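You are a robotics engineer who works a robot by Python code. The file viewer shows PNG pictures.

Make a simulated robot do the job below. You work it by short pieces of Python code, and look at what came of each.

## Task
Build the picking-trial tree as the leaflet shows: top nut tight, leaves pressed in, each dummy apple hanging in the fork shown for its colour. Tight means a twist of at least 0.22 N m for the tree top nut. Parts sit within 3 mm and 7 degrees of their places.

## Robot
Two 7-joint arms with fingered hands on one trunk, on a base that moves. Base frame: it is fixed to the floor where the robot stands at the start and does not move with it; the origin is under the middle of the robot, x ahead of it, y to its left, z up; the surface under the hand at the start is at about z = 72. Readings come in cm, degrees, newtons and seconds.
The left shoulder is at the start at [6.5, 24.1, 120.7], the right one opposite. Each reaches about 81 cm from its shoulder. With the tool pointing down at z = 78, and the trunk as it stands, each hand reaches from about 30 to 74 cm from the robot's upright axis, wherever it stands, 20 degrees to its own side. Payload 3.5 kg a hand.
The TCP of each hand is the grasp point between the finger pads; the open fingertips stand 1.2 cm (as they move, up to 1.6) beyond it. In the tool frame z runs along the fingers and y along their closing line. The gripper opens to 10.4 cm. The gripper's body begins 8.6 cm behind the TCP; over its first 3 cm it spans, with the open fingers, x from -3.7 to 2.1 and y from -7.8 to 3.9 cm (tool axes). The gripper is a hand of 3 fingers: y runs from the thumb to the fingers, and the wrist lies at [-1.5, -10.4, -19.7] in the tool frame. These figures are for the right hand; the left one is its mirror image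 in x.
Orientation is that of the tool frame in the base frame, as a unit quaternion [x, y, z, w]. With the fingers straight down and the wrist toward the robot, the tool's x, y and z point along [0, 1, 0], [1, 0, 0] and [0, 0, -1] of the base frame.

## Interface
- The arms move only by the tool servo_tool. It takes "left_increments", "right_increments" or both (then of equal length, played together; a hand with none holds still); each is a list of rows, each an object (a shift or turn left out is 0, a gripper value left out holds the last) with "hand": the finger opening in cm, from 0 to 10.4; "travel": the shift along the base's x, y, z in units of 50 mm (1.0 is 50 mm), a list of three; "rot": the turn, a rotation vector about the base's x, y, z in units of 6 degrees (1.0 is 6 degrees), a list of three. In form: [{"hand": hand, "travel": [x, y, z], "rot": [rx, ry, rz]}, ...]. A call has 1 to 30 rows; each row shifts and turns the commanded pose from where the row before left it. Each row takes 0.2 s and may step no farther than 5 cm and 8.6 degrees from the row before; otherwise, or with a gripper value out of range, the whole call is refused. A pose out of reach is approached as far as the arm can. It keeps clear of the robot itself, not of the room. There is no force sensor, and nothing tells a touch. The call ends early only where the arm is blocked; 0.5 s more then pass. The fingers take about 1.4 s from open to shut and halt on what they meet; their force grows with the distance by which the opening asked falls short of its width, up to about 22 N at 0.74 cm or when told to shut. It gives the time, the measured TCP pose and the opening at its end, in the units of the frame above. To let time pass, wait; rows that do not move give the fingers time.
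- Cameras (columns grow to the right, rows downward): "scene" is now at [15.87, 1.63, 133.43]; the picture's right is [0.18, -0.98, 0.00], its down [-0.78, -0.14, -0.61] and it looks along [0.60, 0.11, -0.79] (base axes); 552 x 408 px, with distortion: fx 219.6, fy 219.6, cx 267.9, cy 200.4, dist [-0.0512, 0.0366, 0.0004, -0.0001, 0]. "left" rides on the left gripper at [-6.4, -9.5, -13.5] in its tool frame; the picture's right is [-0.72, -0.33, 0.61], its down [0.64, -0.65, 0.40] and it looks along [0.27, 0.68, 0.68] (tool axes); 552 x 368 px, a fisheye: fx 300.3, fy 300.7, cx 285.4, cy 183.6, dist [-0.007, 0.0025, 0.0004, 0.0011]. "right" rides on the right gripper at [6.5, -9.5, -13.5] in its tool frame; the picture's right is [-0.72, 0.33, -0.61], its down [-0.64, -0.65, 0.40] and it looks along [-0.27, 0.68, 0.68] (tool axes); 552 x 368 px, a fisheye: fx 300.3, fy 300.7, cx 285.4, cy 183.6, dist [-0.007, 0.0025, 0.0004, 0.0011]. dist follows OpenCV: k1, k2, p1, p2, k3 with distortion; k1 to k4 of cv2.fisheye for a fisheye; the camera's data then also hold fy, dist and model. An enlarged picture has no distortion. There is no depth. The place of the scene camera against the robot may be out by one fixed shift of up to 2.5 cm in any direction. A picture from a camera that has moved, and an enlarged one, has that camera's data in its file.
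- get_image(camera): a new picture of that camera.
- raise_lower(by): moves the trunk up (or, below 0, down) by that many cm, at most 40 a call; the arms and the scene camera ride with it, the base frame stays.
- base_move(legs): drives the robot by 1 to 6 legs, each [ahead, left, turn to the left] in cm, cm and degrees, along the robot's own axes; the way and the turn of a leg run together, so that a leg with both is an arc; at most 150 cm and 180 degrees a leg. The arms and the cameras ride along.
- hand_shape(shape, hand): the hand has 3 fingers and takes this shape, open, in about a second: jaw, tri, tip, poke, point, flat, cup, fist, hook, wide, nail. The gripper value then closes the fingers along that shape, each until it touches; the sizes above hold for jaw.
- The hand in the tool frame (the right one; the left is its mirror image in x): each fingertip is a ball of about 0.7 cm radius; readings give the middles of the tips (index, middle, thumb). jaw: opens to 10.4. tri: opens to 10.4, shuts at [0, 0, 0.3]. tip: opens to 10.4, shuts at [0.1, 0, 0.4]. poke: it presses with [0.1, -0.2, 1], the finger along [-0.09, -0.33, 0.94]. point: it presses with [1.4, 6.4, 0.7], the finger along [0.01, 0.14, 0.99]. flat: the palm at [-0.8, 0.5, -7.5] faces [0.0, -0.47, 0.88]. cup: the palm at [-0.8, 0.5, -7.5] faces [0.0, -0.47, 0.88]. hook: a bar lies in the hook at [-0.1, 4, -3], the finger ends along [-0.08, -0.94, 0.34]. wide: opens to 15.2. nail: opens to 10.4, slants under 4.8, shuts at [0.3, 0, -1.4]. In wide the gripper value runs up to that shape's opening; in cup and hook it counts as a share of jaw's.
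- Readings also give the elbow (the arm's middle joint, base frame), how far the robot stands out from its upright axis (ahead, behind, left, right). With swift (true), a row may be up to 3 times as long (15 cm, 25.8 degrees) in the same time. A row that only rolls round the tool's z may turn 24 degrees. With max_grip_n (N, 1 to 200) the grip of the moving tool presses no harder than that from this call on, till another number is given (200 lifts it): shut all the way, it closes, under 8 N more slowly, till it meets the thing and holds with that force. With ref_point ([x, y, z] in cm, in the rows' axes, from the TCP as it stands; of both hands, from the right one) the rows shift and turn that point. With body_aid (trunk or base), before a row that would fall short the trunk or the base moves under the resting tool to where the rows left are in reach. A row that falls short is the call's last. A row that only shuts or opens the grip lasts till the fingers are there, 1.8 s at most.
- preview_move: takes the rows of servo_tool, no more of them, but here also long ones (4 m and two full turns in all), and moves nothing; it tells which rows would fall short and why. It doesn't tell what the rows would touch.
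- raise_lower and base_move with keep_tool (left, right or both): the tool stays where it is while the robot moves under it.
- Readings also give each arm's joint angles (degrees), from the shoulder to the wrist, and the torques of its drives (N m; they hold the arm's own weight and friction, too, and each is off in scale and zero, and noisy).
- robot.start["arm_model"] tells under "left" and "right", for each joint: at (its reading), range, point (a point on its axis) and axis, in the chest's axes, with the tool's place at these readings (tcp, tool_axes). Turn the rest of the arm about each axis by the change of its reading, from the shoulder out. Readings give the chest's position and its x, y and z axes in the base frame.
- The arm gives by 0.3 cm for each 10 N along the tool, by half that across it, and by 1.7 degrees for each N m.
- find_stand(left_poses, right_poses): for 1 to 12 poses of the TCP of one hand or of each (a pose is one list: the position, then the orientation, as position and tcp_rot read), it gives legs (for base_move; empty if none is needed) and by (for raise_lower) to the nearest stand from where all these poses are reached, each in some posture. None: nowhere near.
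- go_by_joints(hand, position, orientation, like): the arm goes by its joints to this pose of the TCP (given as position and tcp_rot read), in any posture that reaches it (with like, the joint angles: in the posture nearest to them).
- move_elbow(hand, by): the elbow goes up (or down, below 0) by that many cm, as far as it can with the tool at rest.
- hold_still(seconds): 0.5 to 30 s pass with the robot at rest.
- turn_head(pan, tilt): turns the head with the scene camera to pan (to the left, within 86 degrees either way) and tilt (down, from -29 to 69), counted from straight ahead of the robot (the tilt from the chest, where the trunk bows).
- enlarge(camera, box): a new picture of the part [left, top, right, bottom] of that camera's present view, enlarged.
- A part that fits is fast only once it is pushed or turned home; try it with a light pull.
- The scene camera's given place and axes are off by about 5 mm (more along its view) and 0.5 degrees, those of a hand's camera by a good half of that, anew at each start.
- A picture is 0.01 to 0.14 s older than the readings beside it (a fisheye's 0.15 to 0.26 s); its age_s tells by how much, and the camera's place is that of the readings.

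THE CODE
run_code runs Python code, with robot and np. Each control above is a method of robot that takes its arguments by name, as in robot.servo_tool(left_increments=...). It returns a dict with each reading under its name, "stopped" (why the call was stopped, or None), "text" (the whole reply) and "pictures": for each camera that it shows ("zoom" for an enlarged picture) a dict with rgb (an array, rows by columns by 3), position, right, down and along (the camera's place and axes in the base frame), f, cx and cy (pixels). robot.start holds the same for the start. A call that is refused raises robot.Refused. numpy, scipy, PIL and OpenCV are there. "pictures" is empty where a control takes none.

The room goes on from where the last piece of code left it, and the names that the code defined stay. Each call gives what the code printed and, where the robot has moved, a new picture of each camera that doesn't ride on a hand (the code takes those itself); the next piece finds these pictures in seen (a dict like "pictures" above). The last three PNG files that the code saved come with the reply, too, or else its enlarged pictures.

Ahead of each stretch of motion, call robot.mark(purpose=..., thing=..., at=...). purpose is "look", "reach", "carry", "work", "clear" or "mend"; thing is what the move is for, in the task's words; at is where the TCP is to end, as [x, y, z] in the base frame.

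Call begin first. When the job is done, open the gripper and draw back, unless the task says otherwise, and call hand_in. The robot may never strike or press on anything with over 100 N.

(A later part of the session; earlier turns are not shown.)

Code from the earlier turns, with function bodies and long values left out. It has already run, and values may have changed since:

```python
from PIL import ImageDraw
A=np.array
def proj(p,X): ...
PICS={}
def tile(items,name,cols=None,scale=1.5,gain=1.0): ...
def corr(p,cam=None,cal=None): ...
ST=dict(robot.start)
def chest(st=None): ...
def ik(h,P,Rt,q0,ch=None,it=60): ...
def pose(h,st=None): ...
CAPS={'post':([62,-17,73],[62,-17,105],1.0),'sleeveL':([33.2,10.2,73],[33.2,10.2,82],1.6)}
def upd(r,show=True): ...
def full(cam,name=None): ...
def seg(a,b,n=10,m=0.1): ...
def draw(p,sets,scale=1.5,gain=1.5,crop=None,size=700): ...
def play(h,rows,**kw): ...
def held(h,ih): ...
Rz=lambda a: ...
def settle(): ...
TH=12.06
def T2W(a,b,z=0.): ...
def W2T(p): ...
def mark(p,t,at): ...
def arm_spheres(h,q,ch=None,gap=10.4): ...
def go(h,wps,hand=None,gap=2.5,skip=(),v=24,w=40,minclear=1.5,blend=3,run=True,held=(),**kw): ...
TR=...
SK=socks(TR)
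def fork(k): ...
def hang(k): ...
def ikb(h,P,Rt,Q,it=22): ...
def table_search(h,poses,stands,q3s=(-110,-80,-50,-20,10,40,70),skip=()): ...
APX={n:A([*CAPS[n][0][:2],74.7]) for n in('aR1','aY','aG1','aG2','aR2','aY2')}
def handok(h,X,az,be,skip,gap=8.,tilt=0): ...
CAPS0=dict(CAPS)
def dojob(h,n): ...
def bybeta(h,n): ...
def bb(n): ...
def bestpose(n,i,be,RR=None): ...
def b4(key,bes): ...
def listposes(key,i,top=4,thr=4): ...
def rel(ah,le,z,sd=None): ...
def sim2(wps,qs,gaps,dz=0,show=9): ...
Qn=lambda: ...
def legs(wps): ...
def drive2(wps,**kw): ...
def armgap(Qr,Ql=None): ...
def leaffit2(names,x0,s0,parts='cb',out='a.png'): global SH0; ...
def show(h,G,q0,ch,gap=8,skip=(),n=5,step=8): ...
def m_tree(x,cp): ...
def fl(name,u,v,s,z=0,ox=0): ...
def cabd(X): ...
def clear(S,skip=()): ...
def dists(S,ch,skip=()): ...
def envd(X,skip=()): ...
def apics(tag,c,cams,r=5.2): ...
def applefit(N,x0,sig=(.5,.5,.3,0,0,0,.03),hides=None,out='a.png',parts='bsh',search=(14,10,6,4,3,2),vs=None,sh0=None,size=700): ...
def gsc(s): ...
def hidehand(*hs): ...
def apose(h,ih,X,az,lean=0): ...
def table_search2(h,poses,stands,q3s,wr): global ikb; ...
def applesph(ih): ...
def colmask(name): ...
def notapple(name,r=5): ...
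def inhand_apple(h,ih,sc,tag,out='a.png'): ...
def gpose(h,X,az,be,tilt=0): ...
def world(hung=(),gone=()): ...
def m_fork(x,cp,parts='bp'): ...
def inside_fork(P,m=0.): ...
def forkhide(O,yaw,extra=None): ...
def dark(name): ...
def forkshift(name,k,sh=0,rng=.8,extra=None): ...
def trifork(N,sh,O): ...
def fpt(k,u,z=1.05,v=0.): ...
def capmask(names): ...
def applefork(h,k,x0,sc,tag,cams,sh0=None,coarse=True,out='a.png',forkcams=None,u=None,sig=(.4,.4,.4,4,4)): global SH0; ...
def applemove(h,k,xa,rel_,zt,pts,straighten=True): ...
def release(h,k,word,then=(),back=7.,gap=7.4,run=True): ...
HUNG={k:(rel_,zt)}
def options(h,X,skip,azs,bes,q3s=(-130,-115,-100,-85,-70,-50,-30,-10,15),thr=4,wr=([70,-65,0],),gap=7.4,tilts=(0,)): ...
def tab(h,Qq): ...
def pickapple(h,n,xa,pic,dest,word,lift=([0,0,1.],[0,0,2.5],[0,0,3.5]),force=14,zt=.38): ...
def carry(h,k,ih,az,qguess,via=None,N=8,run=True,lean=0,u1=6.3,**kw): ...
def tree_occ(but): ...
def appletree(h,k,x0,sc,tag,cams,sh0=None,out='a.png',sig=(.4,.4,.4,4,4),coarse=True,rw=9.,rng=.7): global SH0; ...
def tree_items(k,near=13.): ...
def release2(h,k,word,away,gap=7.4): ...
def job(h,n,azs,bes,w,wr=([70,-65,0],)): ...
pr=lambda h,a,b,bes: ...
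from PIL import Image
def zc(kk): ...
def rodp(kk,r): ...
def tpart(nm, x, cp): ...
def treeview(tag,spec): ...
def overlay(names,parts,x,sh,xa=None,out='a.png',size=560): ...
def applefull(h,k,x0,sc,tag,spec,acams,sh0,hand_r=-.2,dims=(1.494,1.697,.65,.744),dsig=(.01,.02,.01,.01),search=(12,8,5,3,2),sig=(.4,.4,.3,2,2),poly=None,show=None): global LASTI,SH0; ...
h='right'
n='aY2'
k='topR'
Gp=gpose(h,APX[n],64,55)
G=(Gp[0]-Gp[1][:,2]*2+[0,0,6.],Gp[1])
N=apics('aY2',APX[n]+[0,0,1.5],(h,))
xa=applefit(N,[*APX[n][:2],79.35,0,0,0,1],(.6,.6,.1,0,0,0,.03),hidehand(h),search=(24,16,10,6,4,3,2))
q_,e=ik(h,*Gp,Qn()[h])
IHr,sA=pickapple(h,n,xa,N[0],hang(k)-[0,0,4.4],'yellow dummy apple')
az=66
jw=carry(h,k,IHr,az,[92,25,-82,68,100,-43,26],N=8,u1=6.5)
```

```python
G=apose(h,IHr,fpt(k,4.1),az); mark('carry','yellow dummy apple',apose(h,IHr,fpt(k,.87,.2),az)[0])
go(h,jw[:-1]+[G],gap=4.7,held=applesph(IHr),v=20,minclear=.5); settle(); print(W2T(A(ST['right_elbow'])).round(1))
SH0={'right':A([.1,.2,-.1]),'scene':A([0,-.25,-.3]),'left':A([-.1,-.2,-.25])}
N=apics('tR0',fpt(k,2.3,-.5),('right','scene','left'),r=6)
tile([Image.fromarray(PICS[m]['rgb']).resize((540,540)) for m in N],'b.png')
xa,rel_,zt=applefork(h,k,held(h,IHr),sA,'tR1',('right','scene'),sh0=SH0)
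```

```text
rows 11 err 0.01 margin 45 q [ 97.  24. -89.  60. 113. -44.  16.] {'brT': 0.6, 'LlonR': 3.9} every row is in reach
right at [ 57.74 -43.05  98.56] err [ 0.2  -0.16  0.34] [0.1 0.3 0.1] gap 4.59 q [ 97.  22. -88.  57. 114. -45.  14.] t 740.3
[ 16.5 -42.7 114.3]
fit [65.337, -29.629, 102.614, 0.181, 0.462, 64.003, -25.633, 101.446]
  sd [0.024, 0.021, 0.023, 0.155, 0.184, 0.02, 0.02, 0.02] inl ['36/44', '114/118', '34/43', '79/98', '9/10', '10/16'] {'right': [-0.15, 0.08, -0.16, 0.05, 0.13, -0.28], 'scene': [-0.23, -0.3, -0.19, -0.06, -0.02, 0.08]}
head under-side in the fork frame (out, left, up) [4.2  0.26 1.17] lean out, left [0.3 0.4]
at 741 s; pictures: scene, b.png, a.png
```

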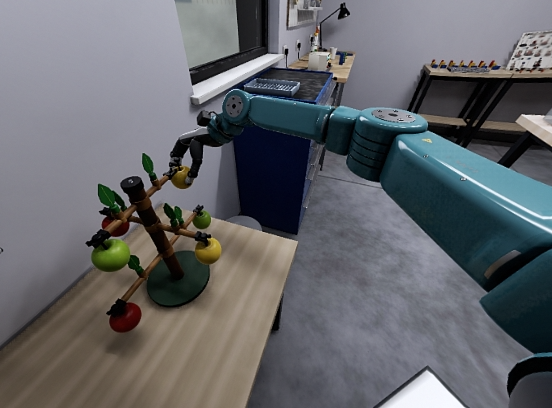

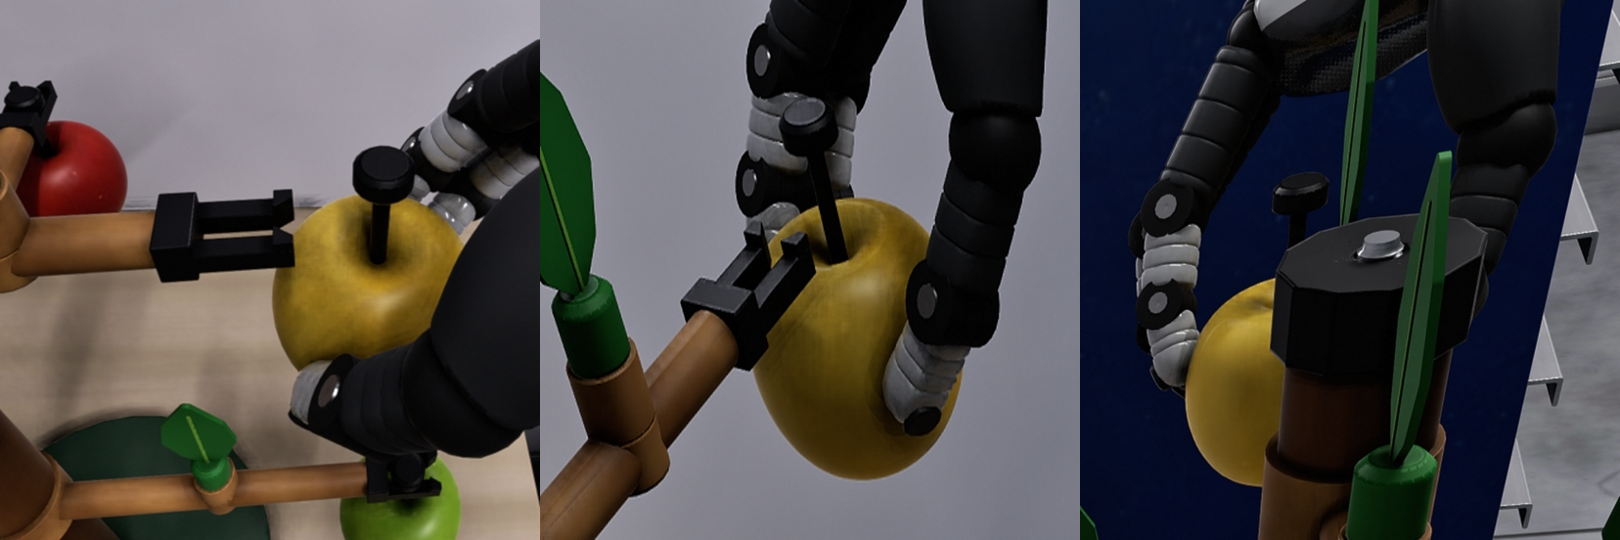

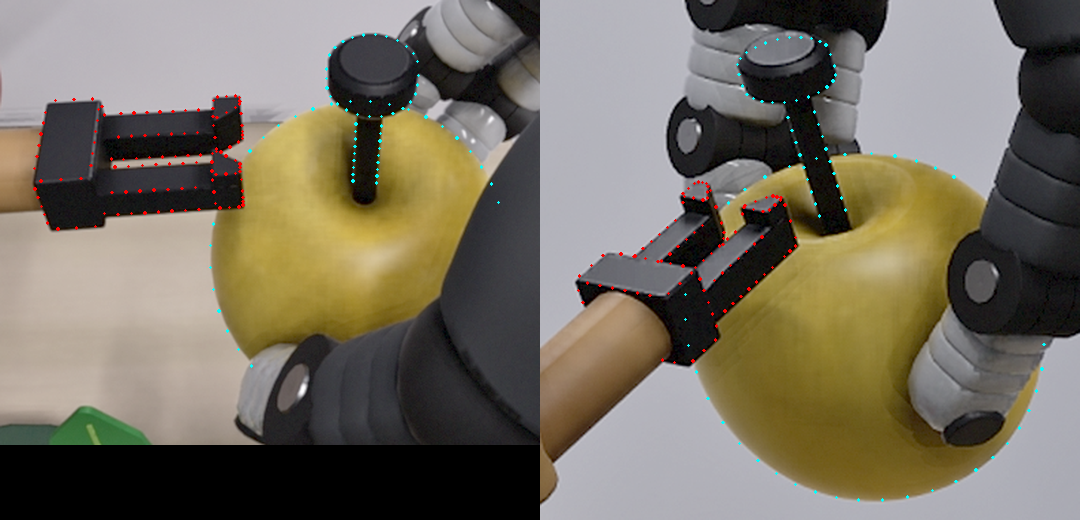

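```python
xg=applemove(h,k,xa,rel_,zt,[(2.9,0,1.08,3),(.95,0,1.05,4)],straighten=False)
xa,rel_,zt=applefork(h,k,xg,sA,'tR2',('right','scene'),sh0=SH0)
```

```text
right at [ 64.35 -26.94  98.33] gap 4.53 tq [17.71, 0.47, 6.47, 0.05, 0.21, 0.96, 0.08]
fit [64.214, -26.577, 102.419, 1.092, -0.278, 63.999, -25.633, 101.45]
  sd [0.024, 0.021, 0.023, 0.17, 0.24, 0.02, 0.02, 0.02] inl ['20/30', '74/89', '24/31', '59/79', '6/9', '6/12'] {'right': [0.16, 0.13, -0.21, -0.04, 0.01, 0.06], 'scene': [-0.17, -0.26, -0.16, -0.05, -0.2, 0.14]}
head under-side in the fork frame (out, left, up) [ 0.97 -0.03  0.97] lean out, left [ 1.  -0.5]
at 743 s; pictures: scene, a.png
```

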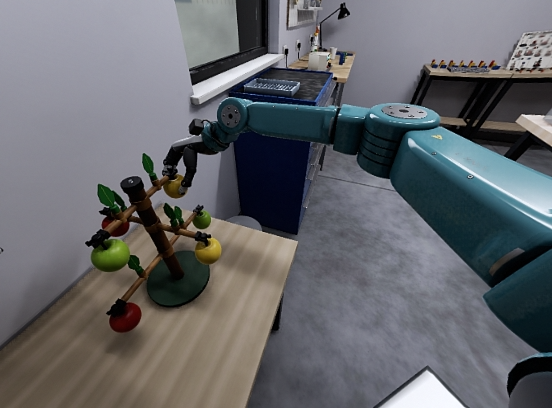

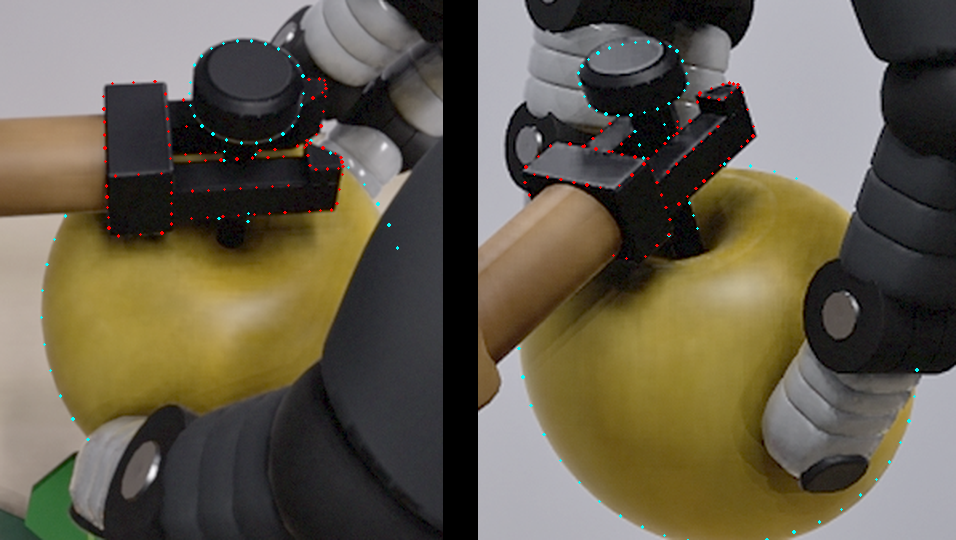

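```python
xg=applemove(h,k,xa,rel_,zt,[(.9,0,.22,4)],straighten=False)
xa,rel_,zt=applefork(h,k,xg,sA,'tR3',('right','scene'),sh0=SH0)
CAPS0['A'+k]=CAPS['A'+k]=(hang(k)-[0,0,4.7],hang(k)-[0,0,4.69],2.85)
p,R=pose(h); print((Rz(-TH)@R).round(2))
W=[(p+Rz(TH)@A([-2.4,-4.9,3.6]),R),(p+Rz(TH)@A([-10.,-13.,4.]),R)]
go(h,W,gap=7.4,run=False)
for t in (0,.2,.4,.7,1):
    q_,e=ik(h,p+(W[0][0]-p)*t,R,Qn()[h]); print({k_:v for k_,v in clear(arm_spheres(h,q_,chest(),7.4)).items() if v<5})
```

```text
right at [ 64.23 -26.72  97.62] gap 4.58 tq [17.37, -0.43, 6.27, 0.63, 0.14, 1.03, 0.05]
fit [64.082, -26.391, 101.779, 1.062, -0.976, 63.999, -25.632, 101.449]
  sd [0.025, 0.021, 0.024, 0.188, 0.248, 0.02, 0.02, 0.02] inl ['23/37', '67/83', '20/29', '48/71', '7/8', '6/10'] {'right': [0.16, 0.09, -0.26, -0.03, 0.07, 0.14], 'scene': [0.0, -0.33, -0.27, -0.1, -0.1, 0.06]}
head under-side in the fork frame (out, left, up) [ 0.76 -0.11  0.33] lean out, left [ 0.8 -1.2]
[[ 0.33  0.92  0.23]
 [ 0.74 -0.4   0.54]
 [ 0.59 -0.01 -0.81]]
rows 7 err 0.01 margin 44 q [ 97.  38. -83.  58. 120. -57.   2.] {'brT': 2.6, 'LlonR': 4.8, 'AtopR': 0.7} every row is in reach
{'brT': 2.3, 'LlonR': 4.3, 'AtopR': 0.6}
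{'brT': 2.8, 'AtopR': 0.9}
{'brT': 2.9, 'AtopR': 1.5}
{'brT': 3.2, 'AtopR': 2.6}
{'brT': 4.0, 'AtopR': 4.1}
at 745 s; pictures: scene, a.png
```

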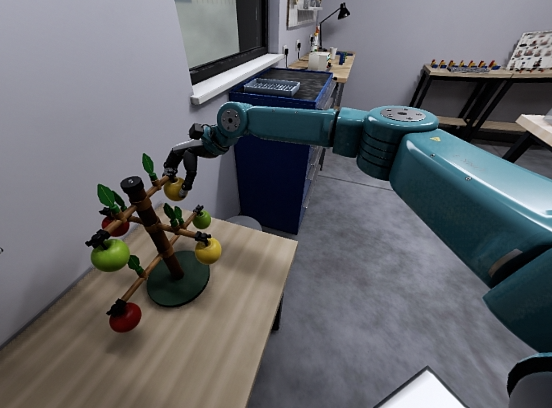

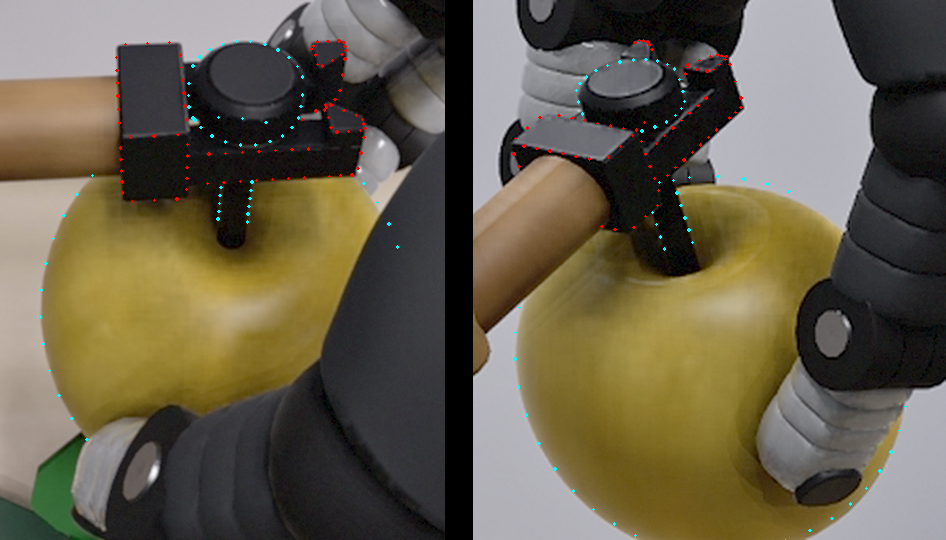

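```python
O,yf=fork(k); d=Rz(yf)@A([.12,.08,-.08]); mark('clear','yellow dummy apple',W[-1][0])
play(h,[dict(travel=[float(v) for v in d/5]),dict(travel=[0,0,0])])
play(h,[dict(hand=5.4,travel=[0,0,0]),dict(hand=6.3,travel=[0,0,0]),dict(hand=7.4,travel=[0,0,0]),dict(travel=[0,0,0])]); print(ST['right_finger_gap']); assert ST['right_finger_gap']>7
go(h,W,gap=7.4,skip=('AtopR',),minclear=1.,v=16); settle()
xa,rel_,zt=applefork(h,k,A([*hang(k),0,0,0]),sA,'tR4',('right','scene'),sh0=SH0); HUNG[k]=(rel_,zt)
for hh_ in ('left','right'): print({k_:v for k_,v in clear(arm_spheres(hh_,Qn()[hh_],chest(),7.4)).items() if v<14})
```

```text
7.35
rows 8 err 0.01 margin 44 q [ 97.  38. -83.  58. 120. -57.   2.] {'brT': 2.6, 'LlonR': 4.7} every row is in reach
right at [ 47.18 -52.71 101.79] err [-0.04 -0.22  0.21] [ 0.2 -0.1  0.1] gap 7.35 q [ 98.  38. -84.  58. 121. -58.   1.] t 749.5
fit [64.157, -26.469, 101.665, 0.233, -0.242, 64.0, -25.632, 101.448]
  sd [0.021, 0.021, 0.021, 0.162, 0.19, 0.02, 0.02, 0.02] inl ['29/38', '67/88', '23/30', '55/72', '16/19', '9/15'] {'right': [0.01, 0.22, -0.22, 0.06, -0.01, 0.05], 'scene': [0.02, -0.35, -0.27, -0.14, -0.02, 0.0]}
head under-side in the fork frame (out, left, up) [ 0.85 -0.06  0.22] lean out, left [ 0.2 -0.3]
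{'leaflet': 10.8, 'wall': 11.2, 'brT': 10.7, 'AtopL': 10.2}
{'brT': 13.1, 'AtopR': 12.7}
at 750 s; pictures: scene, a.png
```

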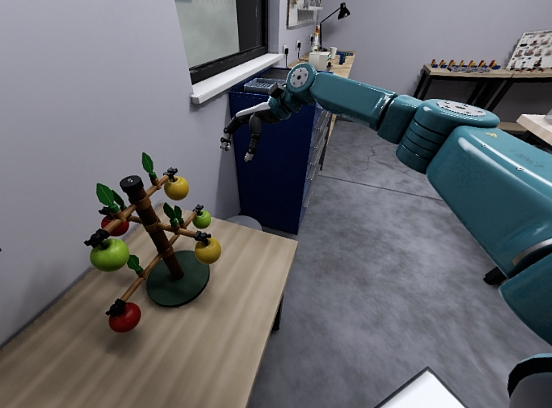

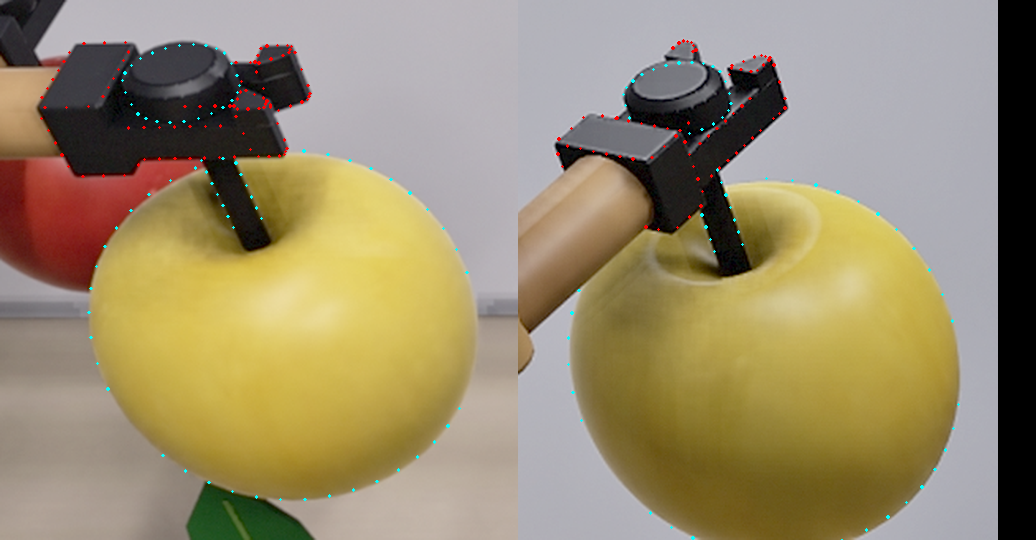

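```python
c=A([*TR[:2],92.])
N=apics('fin',c,('scene',),r=19)+apics('fin',c,('right','left'),r=21)
tile([Image.fromarray(PICS[m]['rgb']).resize((560,560)) for m in N],'a.png')
print(list(PICS)[:60])
import glob; print(sorted(glob.glob('*.png'))[-40:])
```

```text
['s_slL', 'r_slL', 's_hub', 'r_hub', 'l_nut', 'l_top', 's_top', 'r_top', 'l_leaf', 's_leaf', 's_post1', 's_far1', 'r2_sl', 'r2_hub', 's_g1', 'r_g1', 's_base1', 'r_far1', 's_post2', 'r_rack', 'r_lf', 's_g2', 'r_g2', 's_i1', 'r_i1', 'r3_hub', 'r3_app', 'r3_tiny', 'r3_top', 's_i1b', 's_i2', 'h_i2', 's_p', 'h_p', 'h_p2', 'r4_hub', 'r4_lf', 'r4_top', 's4_top', 's_i3', 'h_i3', 's_i4', 'h_i4', 's_d', 'h_d', 's5_hub', 'r5_hub', 's5_post', 'l5_app', 'r5_app', 's5_mid', 's5_top', 's5_base', 's6', 'r6', 's7', 'r7', 's8_far', 's8_tiny', 's9']
['M.png', 'S.png', 'T.png', 'a.png', 'b.png', 'c.png', 'l.png', 'left.png', 'r.png', 'r10.png', 's10.png', 'scene.png']
at 750 s; pictures: a.png
```

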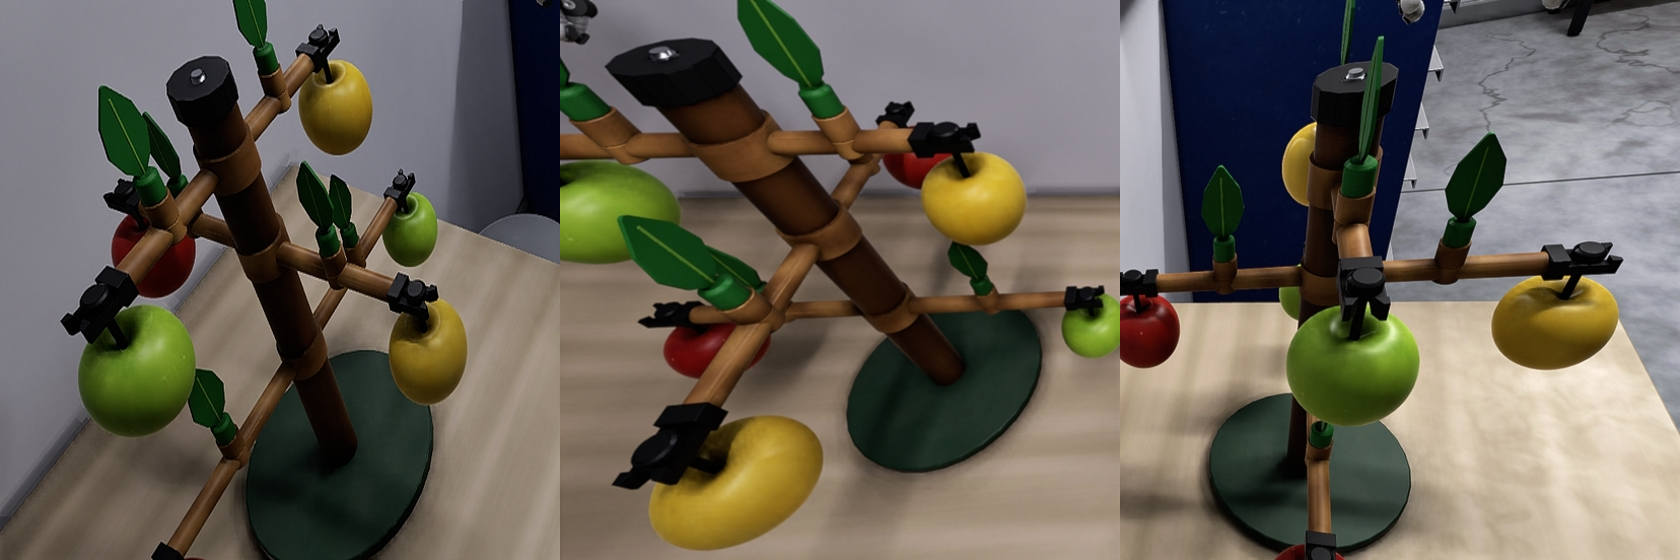

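```python
ims=[]
for kk,cam in (('lonL','scene'),('lonR','right'),('midF','left'),('midN','left'),('topL','scene'),('topR','right')):
    m=apics('fz'+kk,SK[kk]+[0,0,2.2],(cam,),r=4.2)[0]; cc=corr(PICS[m]); cc['position']=cc['position']+SH0.get(cam,A([-.12,-.27,-.28]))
    ims.append(draw(PICS[m],[],400/np.asarray(PICS[m]['rgb']).shape[1],1.6))
tile(ims,'c.png')
sh={'left':A([-.12,-.27,-.28]),'right':SH0['right'].copy(),'scene':SH0['scene'].copy()}; ims=[]
for kk,cams in (('lonL',('scene','right')),('lonR',('scene','right')),('midF',('left','scene')),('midN',('scene','right','left'))):
    try:
        print(kk); r_=applefork('right',kk,A([*hang(kk),0,0,0]),.997,'f'+kk,cams,sh0=sh,out=f'f{kk}.png'); ims.append(Image.open(f'f{kk}.png').copy())
    except Exception as e: print(kk,'err',str(e)[:80])
ims=[im.resize((int(im.width*300/im.height),300)) for im in ims]
o=Image.new('RGB',(1600,600))
for i,im in enumerate(ims): o.paste(im,((i%2)*700,(i//2)*300))
o.save('b.png'); Image.open('c.png').save('a.png')
```

```text
lonL
fit [58.149, -2.267, 86.013, 0.672, -0.95, 58.46, -3.005, 85.572]
  sd [0.022, 0.021, 0.023, 0.198, 0.29, 0.02, 0.02, 0.02] inl ['29/37', '70/94', '17/25', '46/59', '5/5', '0/0'] {'right': [-0.13, 0.34, -0.29, -0.08, 0.04, 0.06], 'scene': [-0.01, -0.12, -0.54, -0.03, -0.03, -0.11]}
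head under-side in the fork frame (out, left, up) [0.79 0.14 0.44] lean out, left [-0.4  1.1]
lonR
fit [65.055, -31.526, 85.754, 0.138, -0.315, 64.866, -30.673, 85.569]
  sd [0.022, 0.02, 0.023, 0.162, 0.191, 0.02, 0.02, 0.02] inl ['27/31', '58/76', '32/36', '75/91', '16/17', '9/13'] {'right': [-0.06, 0.1, -0.25, -0.15, 0.06, -0.03], 'scene': [-0.18, -0.33, -0.22, 0.08, -0.16, 0.04]}
head under-side in the fork frame (out, left, up) [ 0.87 -0.01  0.19] lean out, left [ 0.1 -0.3]
midF
fit [73.93, -13.875, 94.965, -0.002, 0.211, 73.008, -14.016, 94.754]
  sd [0.022, 0.022, 0.022, 0.214, 0.226, 0.02, 0.02, 0.02] inl ['27/33', '59/83', '11/16', '34/49', '7/13', '5/8'] {'left': [0.06, -0.24, -0.22, 0.1, -0.07, -0.22], 'scene': [-0.05, -0.43, -0.21, -0.07, -0.08, -0.09]}
head under-side in the fork frame (out, left, up) [ 0.93 -0.09  0.21] lean out, left [ 0.2 -0. ]
midN
fit [49.353, -19.912, 94.971, -0.079, -0.284, 50.32, -19.666, 94.75]
  sd [0.02, 0.021, 0.021, 0.158, 0.128, 0.02, 0.02, 0.02] inl ['28/33', '67/91', '29/37', '70/89', '26/36', '68/77', '16/17', '17/18', '14/17'] {'left': [-0.31, 0.14, -0.16, 0.07, 0.06, -0.23], 'right': [-0.25, 0.36, -0.16, -0.23, -0.04, -0.34], 'scene': [-0.35, -0.02, -0.2, 0.01, 0.03, -0.41]}
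head under-side in the fork frame (out, left, up) [1.   0.01 0.22] lean out, left [ 0.3 -0.1]
at 750 s; pictures: fmidF.png, fmidN.png, b.png
```

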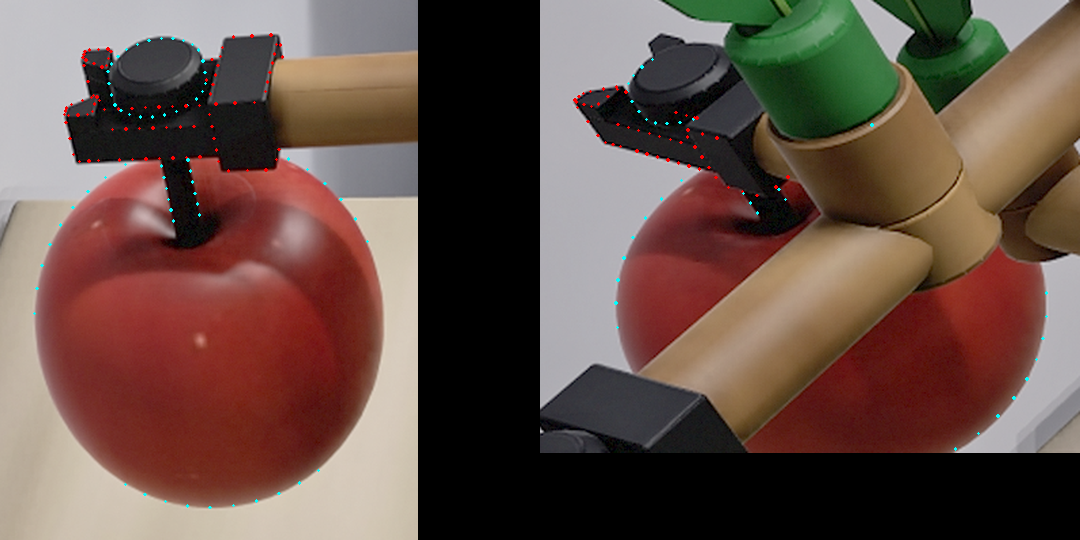

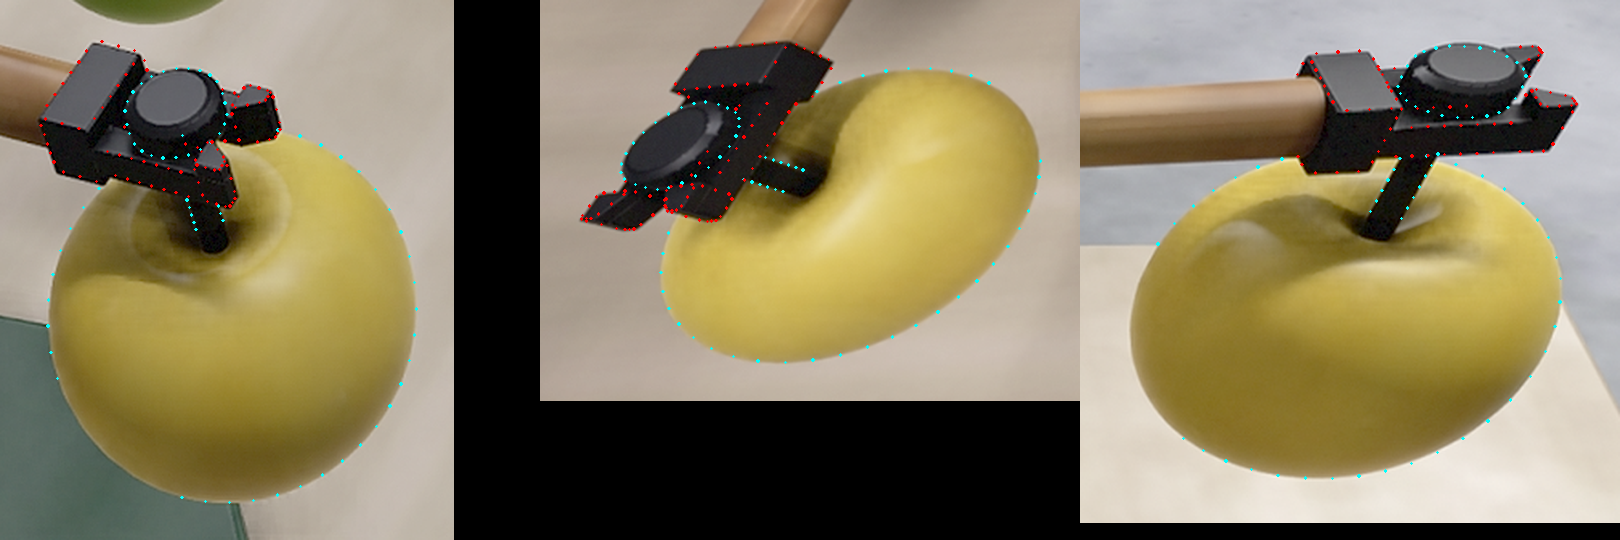

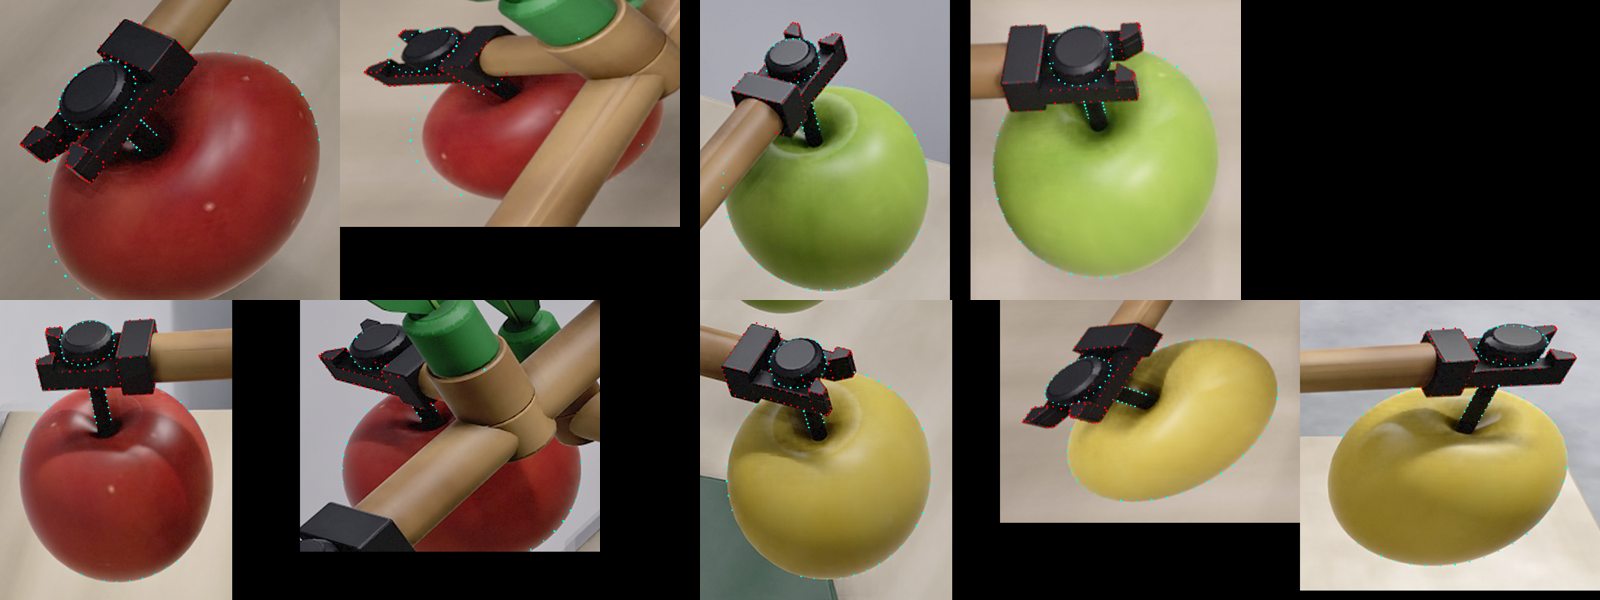

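```python
sh={'left':A([-.12,-.1,-.22]),'scene':A([-.05,-.3,-.25])}
try: r_=applefork('right','lonL',A([*hang('lonL'),0,0,0]),.995,'flL',('scene','left'),sh0=sh,out='b.png')
except Exception as e: print('err',e)
o=Image.new('RGB',(1500,1000))
for i,kk in enumerate(('lonL','lonR','midF','midN','topL','topR')):
    m=[n_ for n_ in PICS if n_.endswith('fz'+kk)][0]; o.paste(draw(PICS[m],[],500/np.asarray(PICS[m]['rgb']).shape[1],1.6),((i%3)*500,(i//3)*500))
o.save('a.png')
```

```text
fit [58.362, -2.263, 85.757, 0.139, 0.284, 58.46, -3.004, 85.573]
  sd [0.021, 0.02, 0.022, 0.16, 0.176, 0.02, 0.02, 0.02] inl ['25/36', '70/97', '26/34', '75/101', '5/9', '5/11'] {'left': [-0.22, 0.02, -0.42, 0.05, -0.08, 0.14], 'scene': [-0.02, -0.12, -0.53, -0.06, -0.04, -0.12]}
head under-side in the fork frame (out, left, up) [ 0.74 -0.07  0.18] lean out, left [-0.2 -0.2]
at 750 s; pictures: b.png, a.png
```

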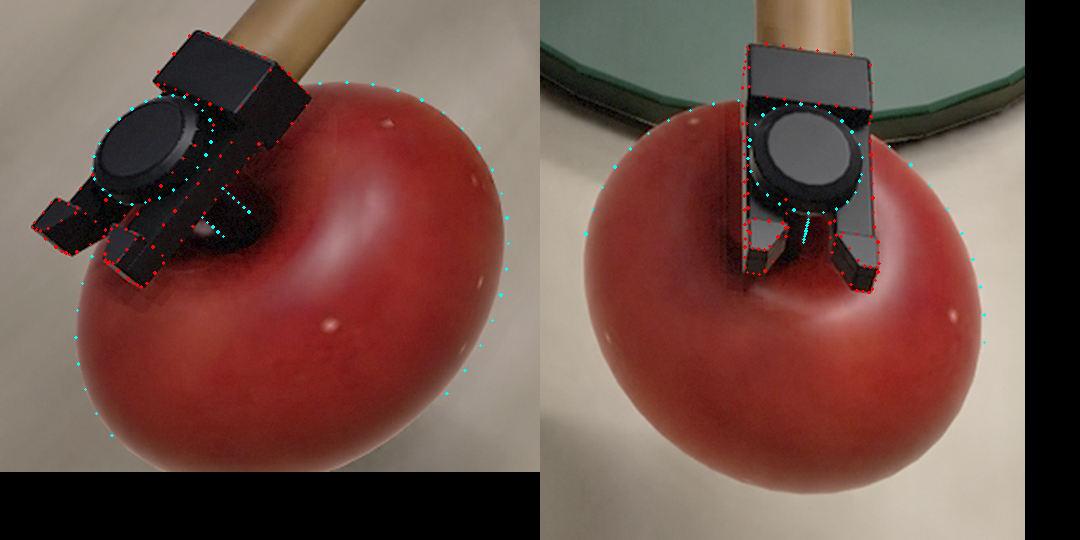

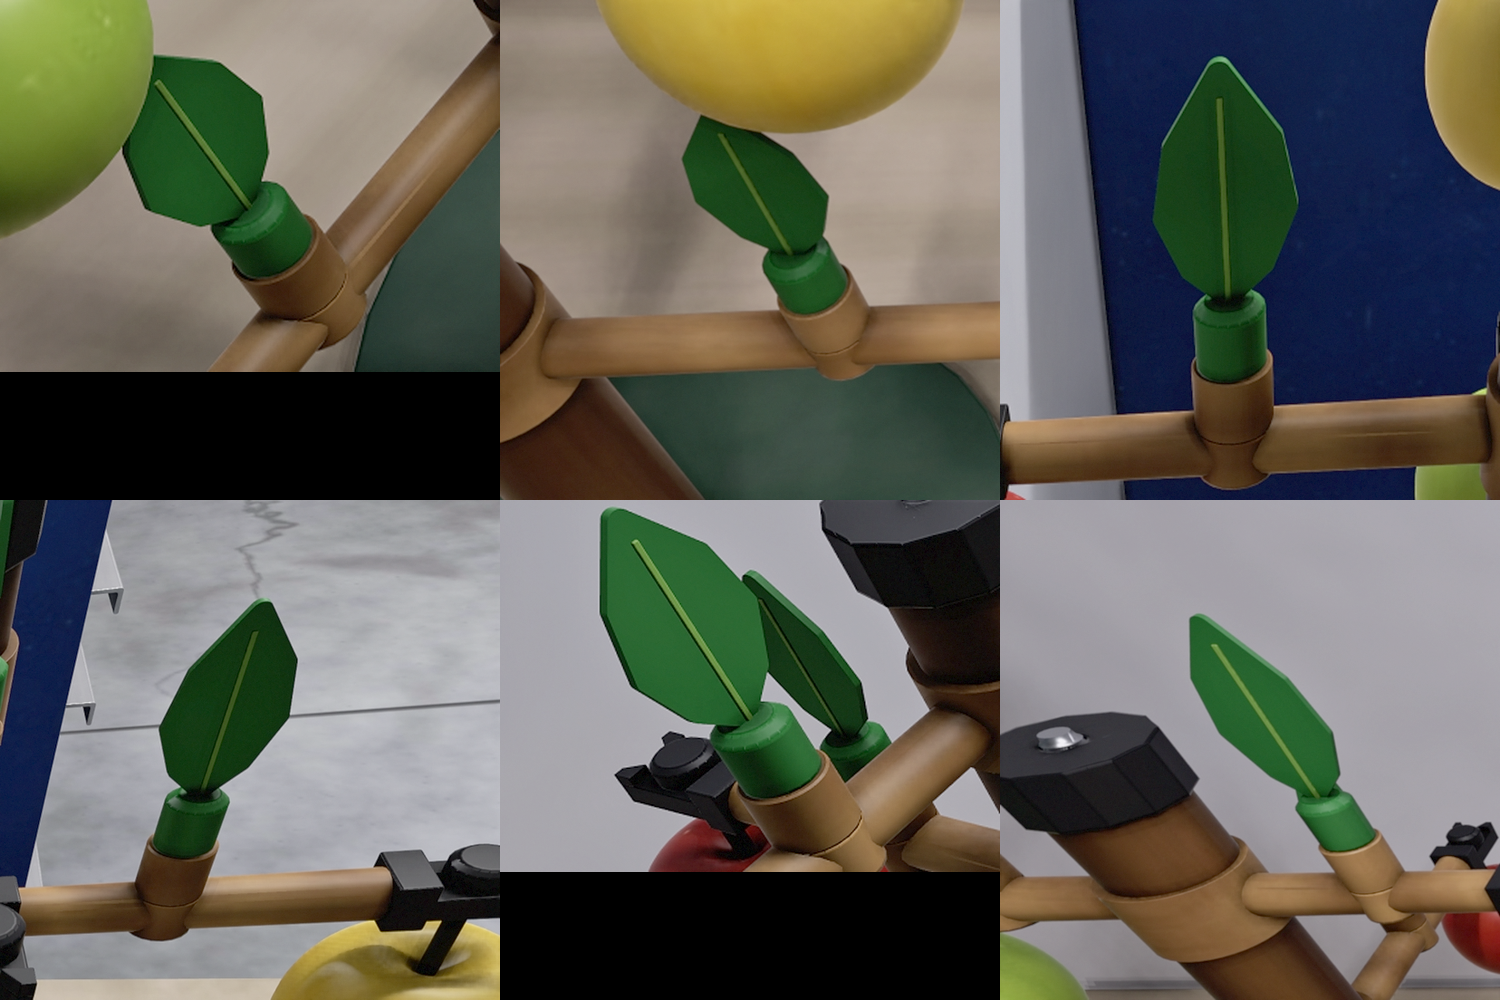

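```python
mark('look','leaflet',pose('left')[0])
upd(robot.turn_head(pan=70,tilt=55)); settle()
f=corr(full('scene')); C4=A([T2W(37.9,6.2,72.3),T2W(37.9,48.4,72.3),T2W(52.9,48.4,98.75),T2W(52.9,6.2,98.75)])
U=proj(f,np.vstack([seg(C4[i],C4[(i+1)%4],12,0) for i in range(4)]))
draw(f,[(U,'cyan')],2.6,1.3).save('a.png')
```

```text
at 753 s; pictures: scene, a.png
```

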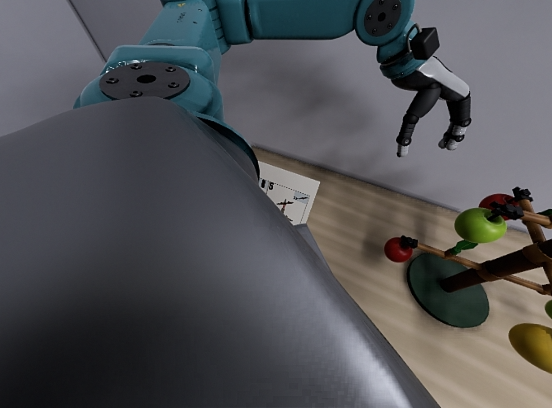

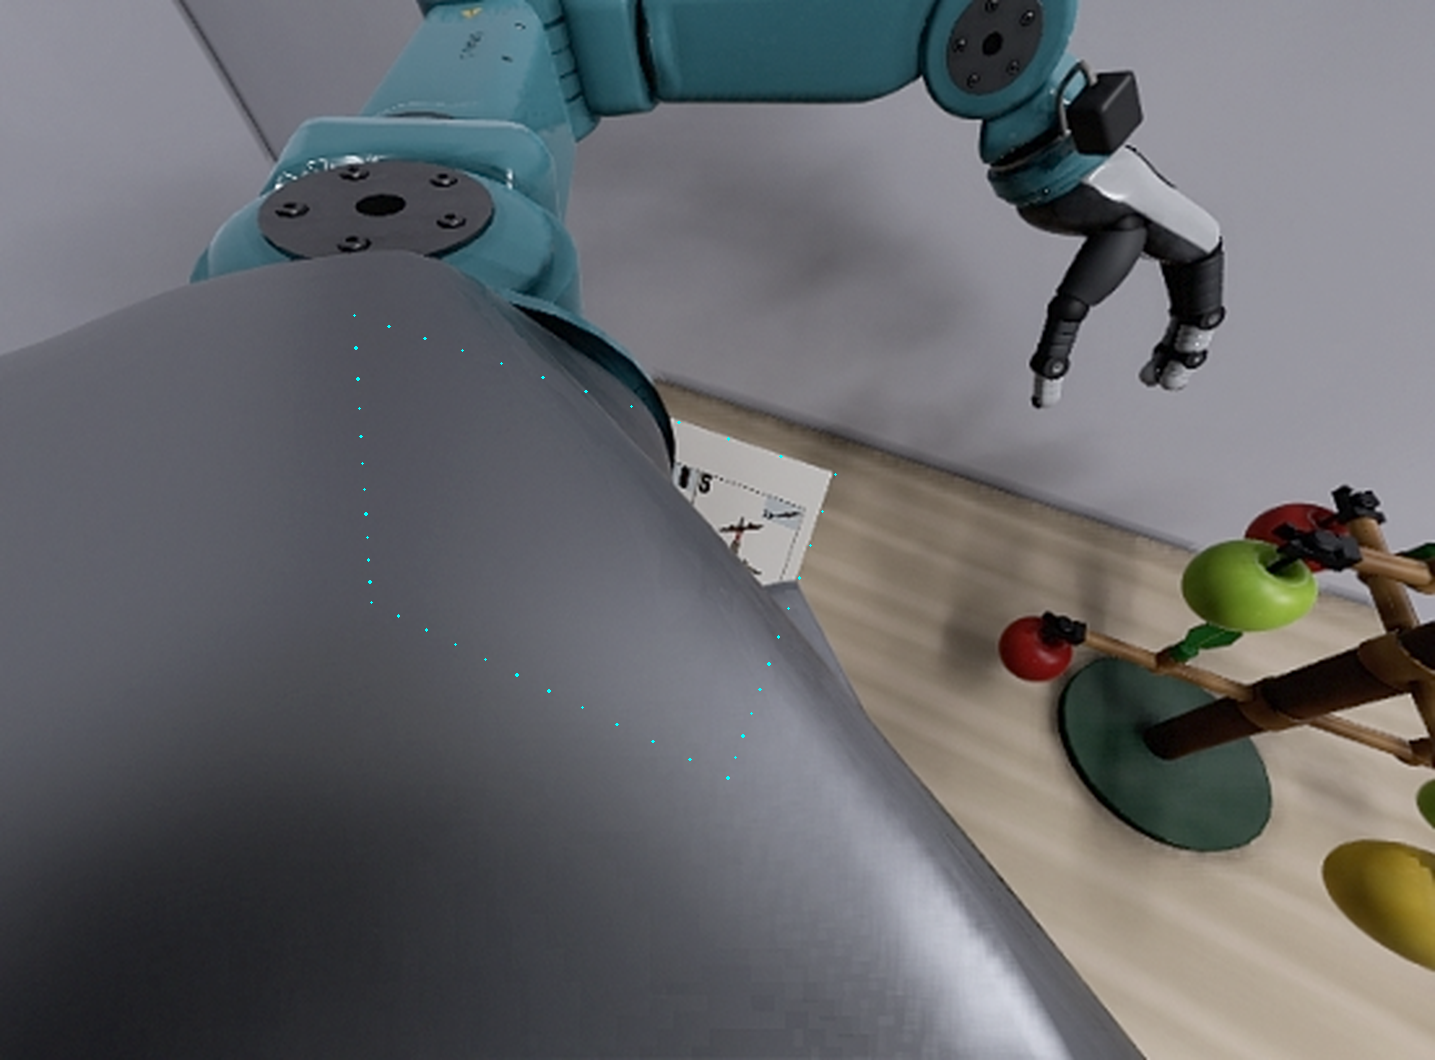

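```python
cen=T2W(42,22,79); L=[]
def inview(p):
    try:
        c=corr(p); d=cen-c['position']; 
        if d@c['along']<=0: return False
        u,v=proj(c,cen[None])[0]; H,W=np.asarray(p['rgb']).shape[:2]; return 0<u<W and 0<v<H
    except Exception: return False
print([n_ for n_,p in PICS.items() if inview(p)][:20])
def isimg(v): return isinstance(v,dict) and 'rgb' in v
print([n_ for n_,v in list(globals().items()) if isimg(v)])
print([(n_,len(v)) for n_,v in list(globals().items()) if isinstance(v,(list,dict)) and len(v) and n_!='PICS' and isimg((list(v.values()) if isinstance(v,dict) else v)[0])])
import os; print(os.getcwd(),len(os.listdir('.')),sorted(os.listdir('.'))[:40])
```

```text
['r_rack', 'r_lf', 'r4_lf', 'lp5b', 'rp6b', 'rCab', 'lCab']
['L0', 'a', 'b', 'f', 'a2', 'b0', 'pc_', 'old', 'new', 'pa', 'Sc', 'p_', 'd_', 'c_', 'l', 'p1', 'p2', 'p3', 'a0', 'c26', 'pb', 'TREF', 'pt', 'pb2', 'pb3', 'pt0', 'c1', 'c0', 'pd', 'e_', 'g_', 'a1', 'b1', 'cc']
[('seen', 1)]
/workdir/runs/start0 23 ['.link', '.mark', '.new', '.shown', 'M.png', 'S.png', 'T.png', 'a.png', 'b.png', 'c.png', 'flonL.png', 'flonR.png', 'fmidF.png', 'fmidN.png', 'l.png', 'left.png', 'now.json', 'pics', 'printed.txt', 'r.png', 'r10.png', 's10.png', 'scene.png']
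at 753 s; pictures: none, as the robot has not moved
```

```python
fs=sorted([f_ for f_ in os.listdir('pics') if f_.endswith('_zoom.png')],key=lambda s:int(s.split('_')[0]))[:30]; print(fs)
o=Image.new('RGB',(1620,1000)); d=ImageDraw.Draw(o)
for i,f_ in enumerate(fs):
    o.paste(Image.open('pics/'+f_).convert('RGB').resize((270,200)),((i%6)*270,(i//6)*200)); d.text(((i%6)*270+3,(i//6)*200+3),f_,fill='magenta')
o.save('a.png')
```

```text
['002_zoom.png', '005_zoom.png', '006_zoom.png', '007_zoom.png', '008_zoom.png', '009_zoom.png', '010_zoom.png', '014_zoom.png', '015_zoom.png', '017_zoom.png', '019_zoom.png', '021_zoom.png', '023_zoom.png', '025_zoom.png', '027_zoom.png', '029_zoom.png', '031_zoom.png', '033_zoom.png', '035_zoom.png', '044_zoom.png', '046_zoom.png', '047_zoom.png', '061_zoom.png', '063_zoom.png', '065_zoom.png', '067_zoom.png', '072_zoom.png', '074_zoom.png', '077_zoom.png', '079_zoom.png']
at 753 s; pictures: a.png
```

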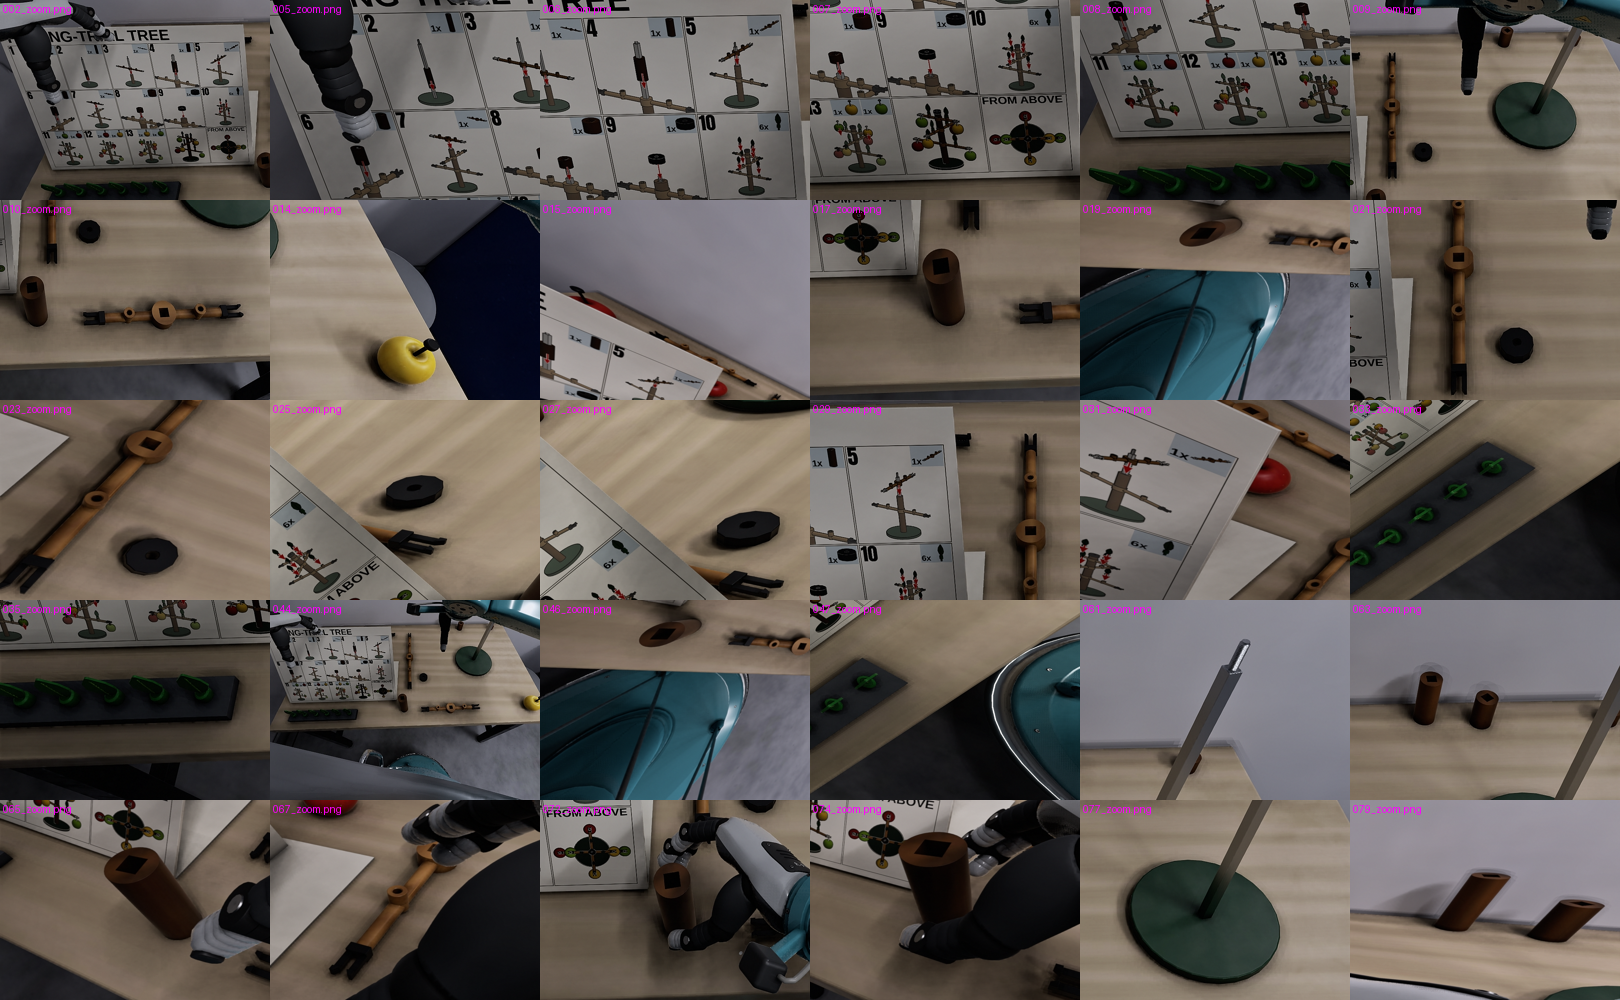

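```python
im=Image.open('pics/007_zoom.png').convert('RGB'); W_,H_=im.size
im=im.crop((int(W_*.3),int(H_*.44),W_,int(H_*.92))); im=im.resize((1600,int(im.height*1600/im.width)),Image.LANCZOS)
Image.fromarray((255*(np.asarray(im)/255.)**(1/1.8)).astype('uint8')).save('a.png')
```

```text
at 753 s; pictures: a.png
```

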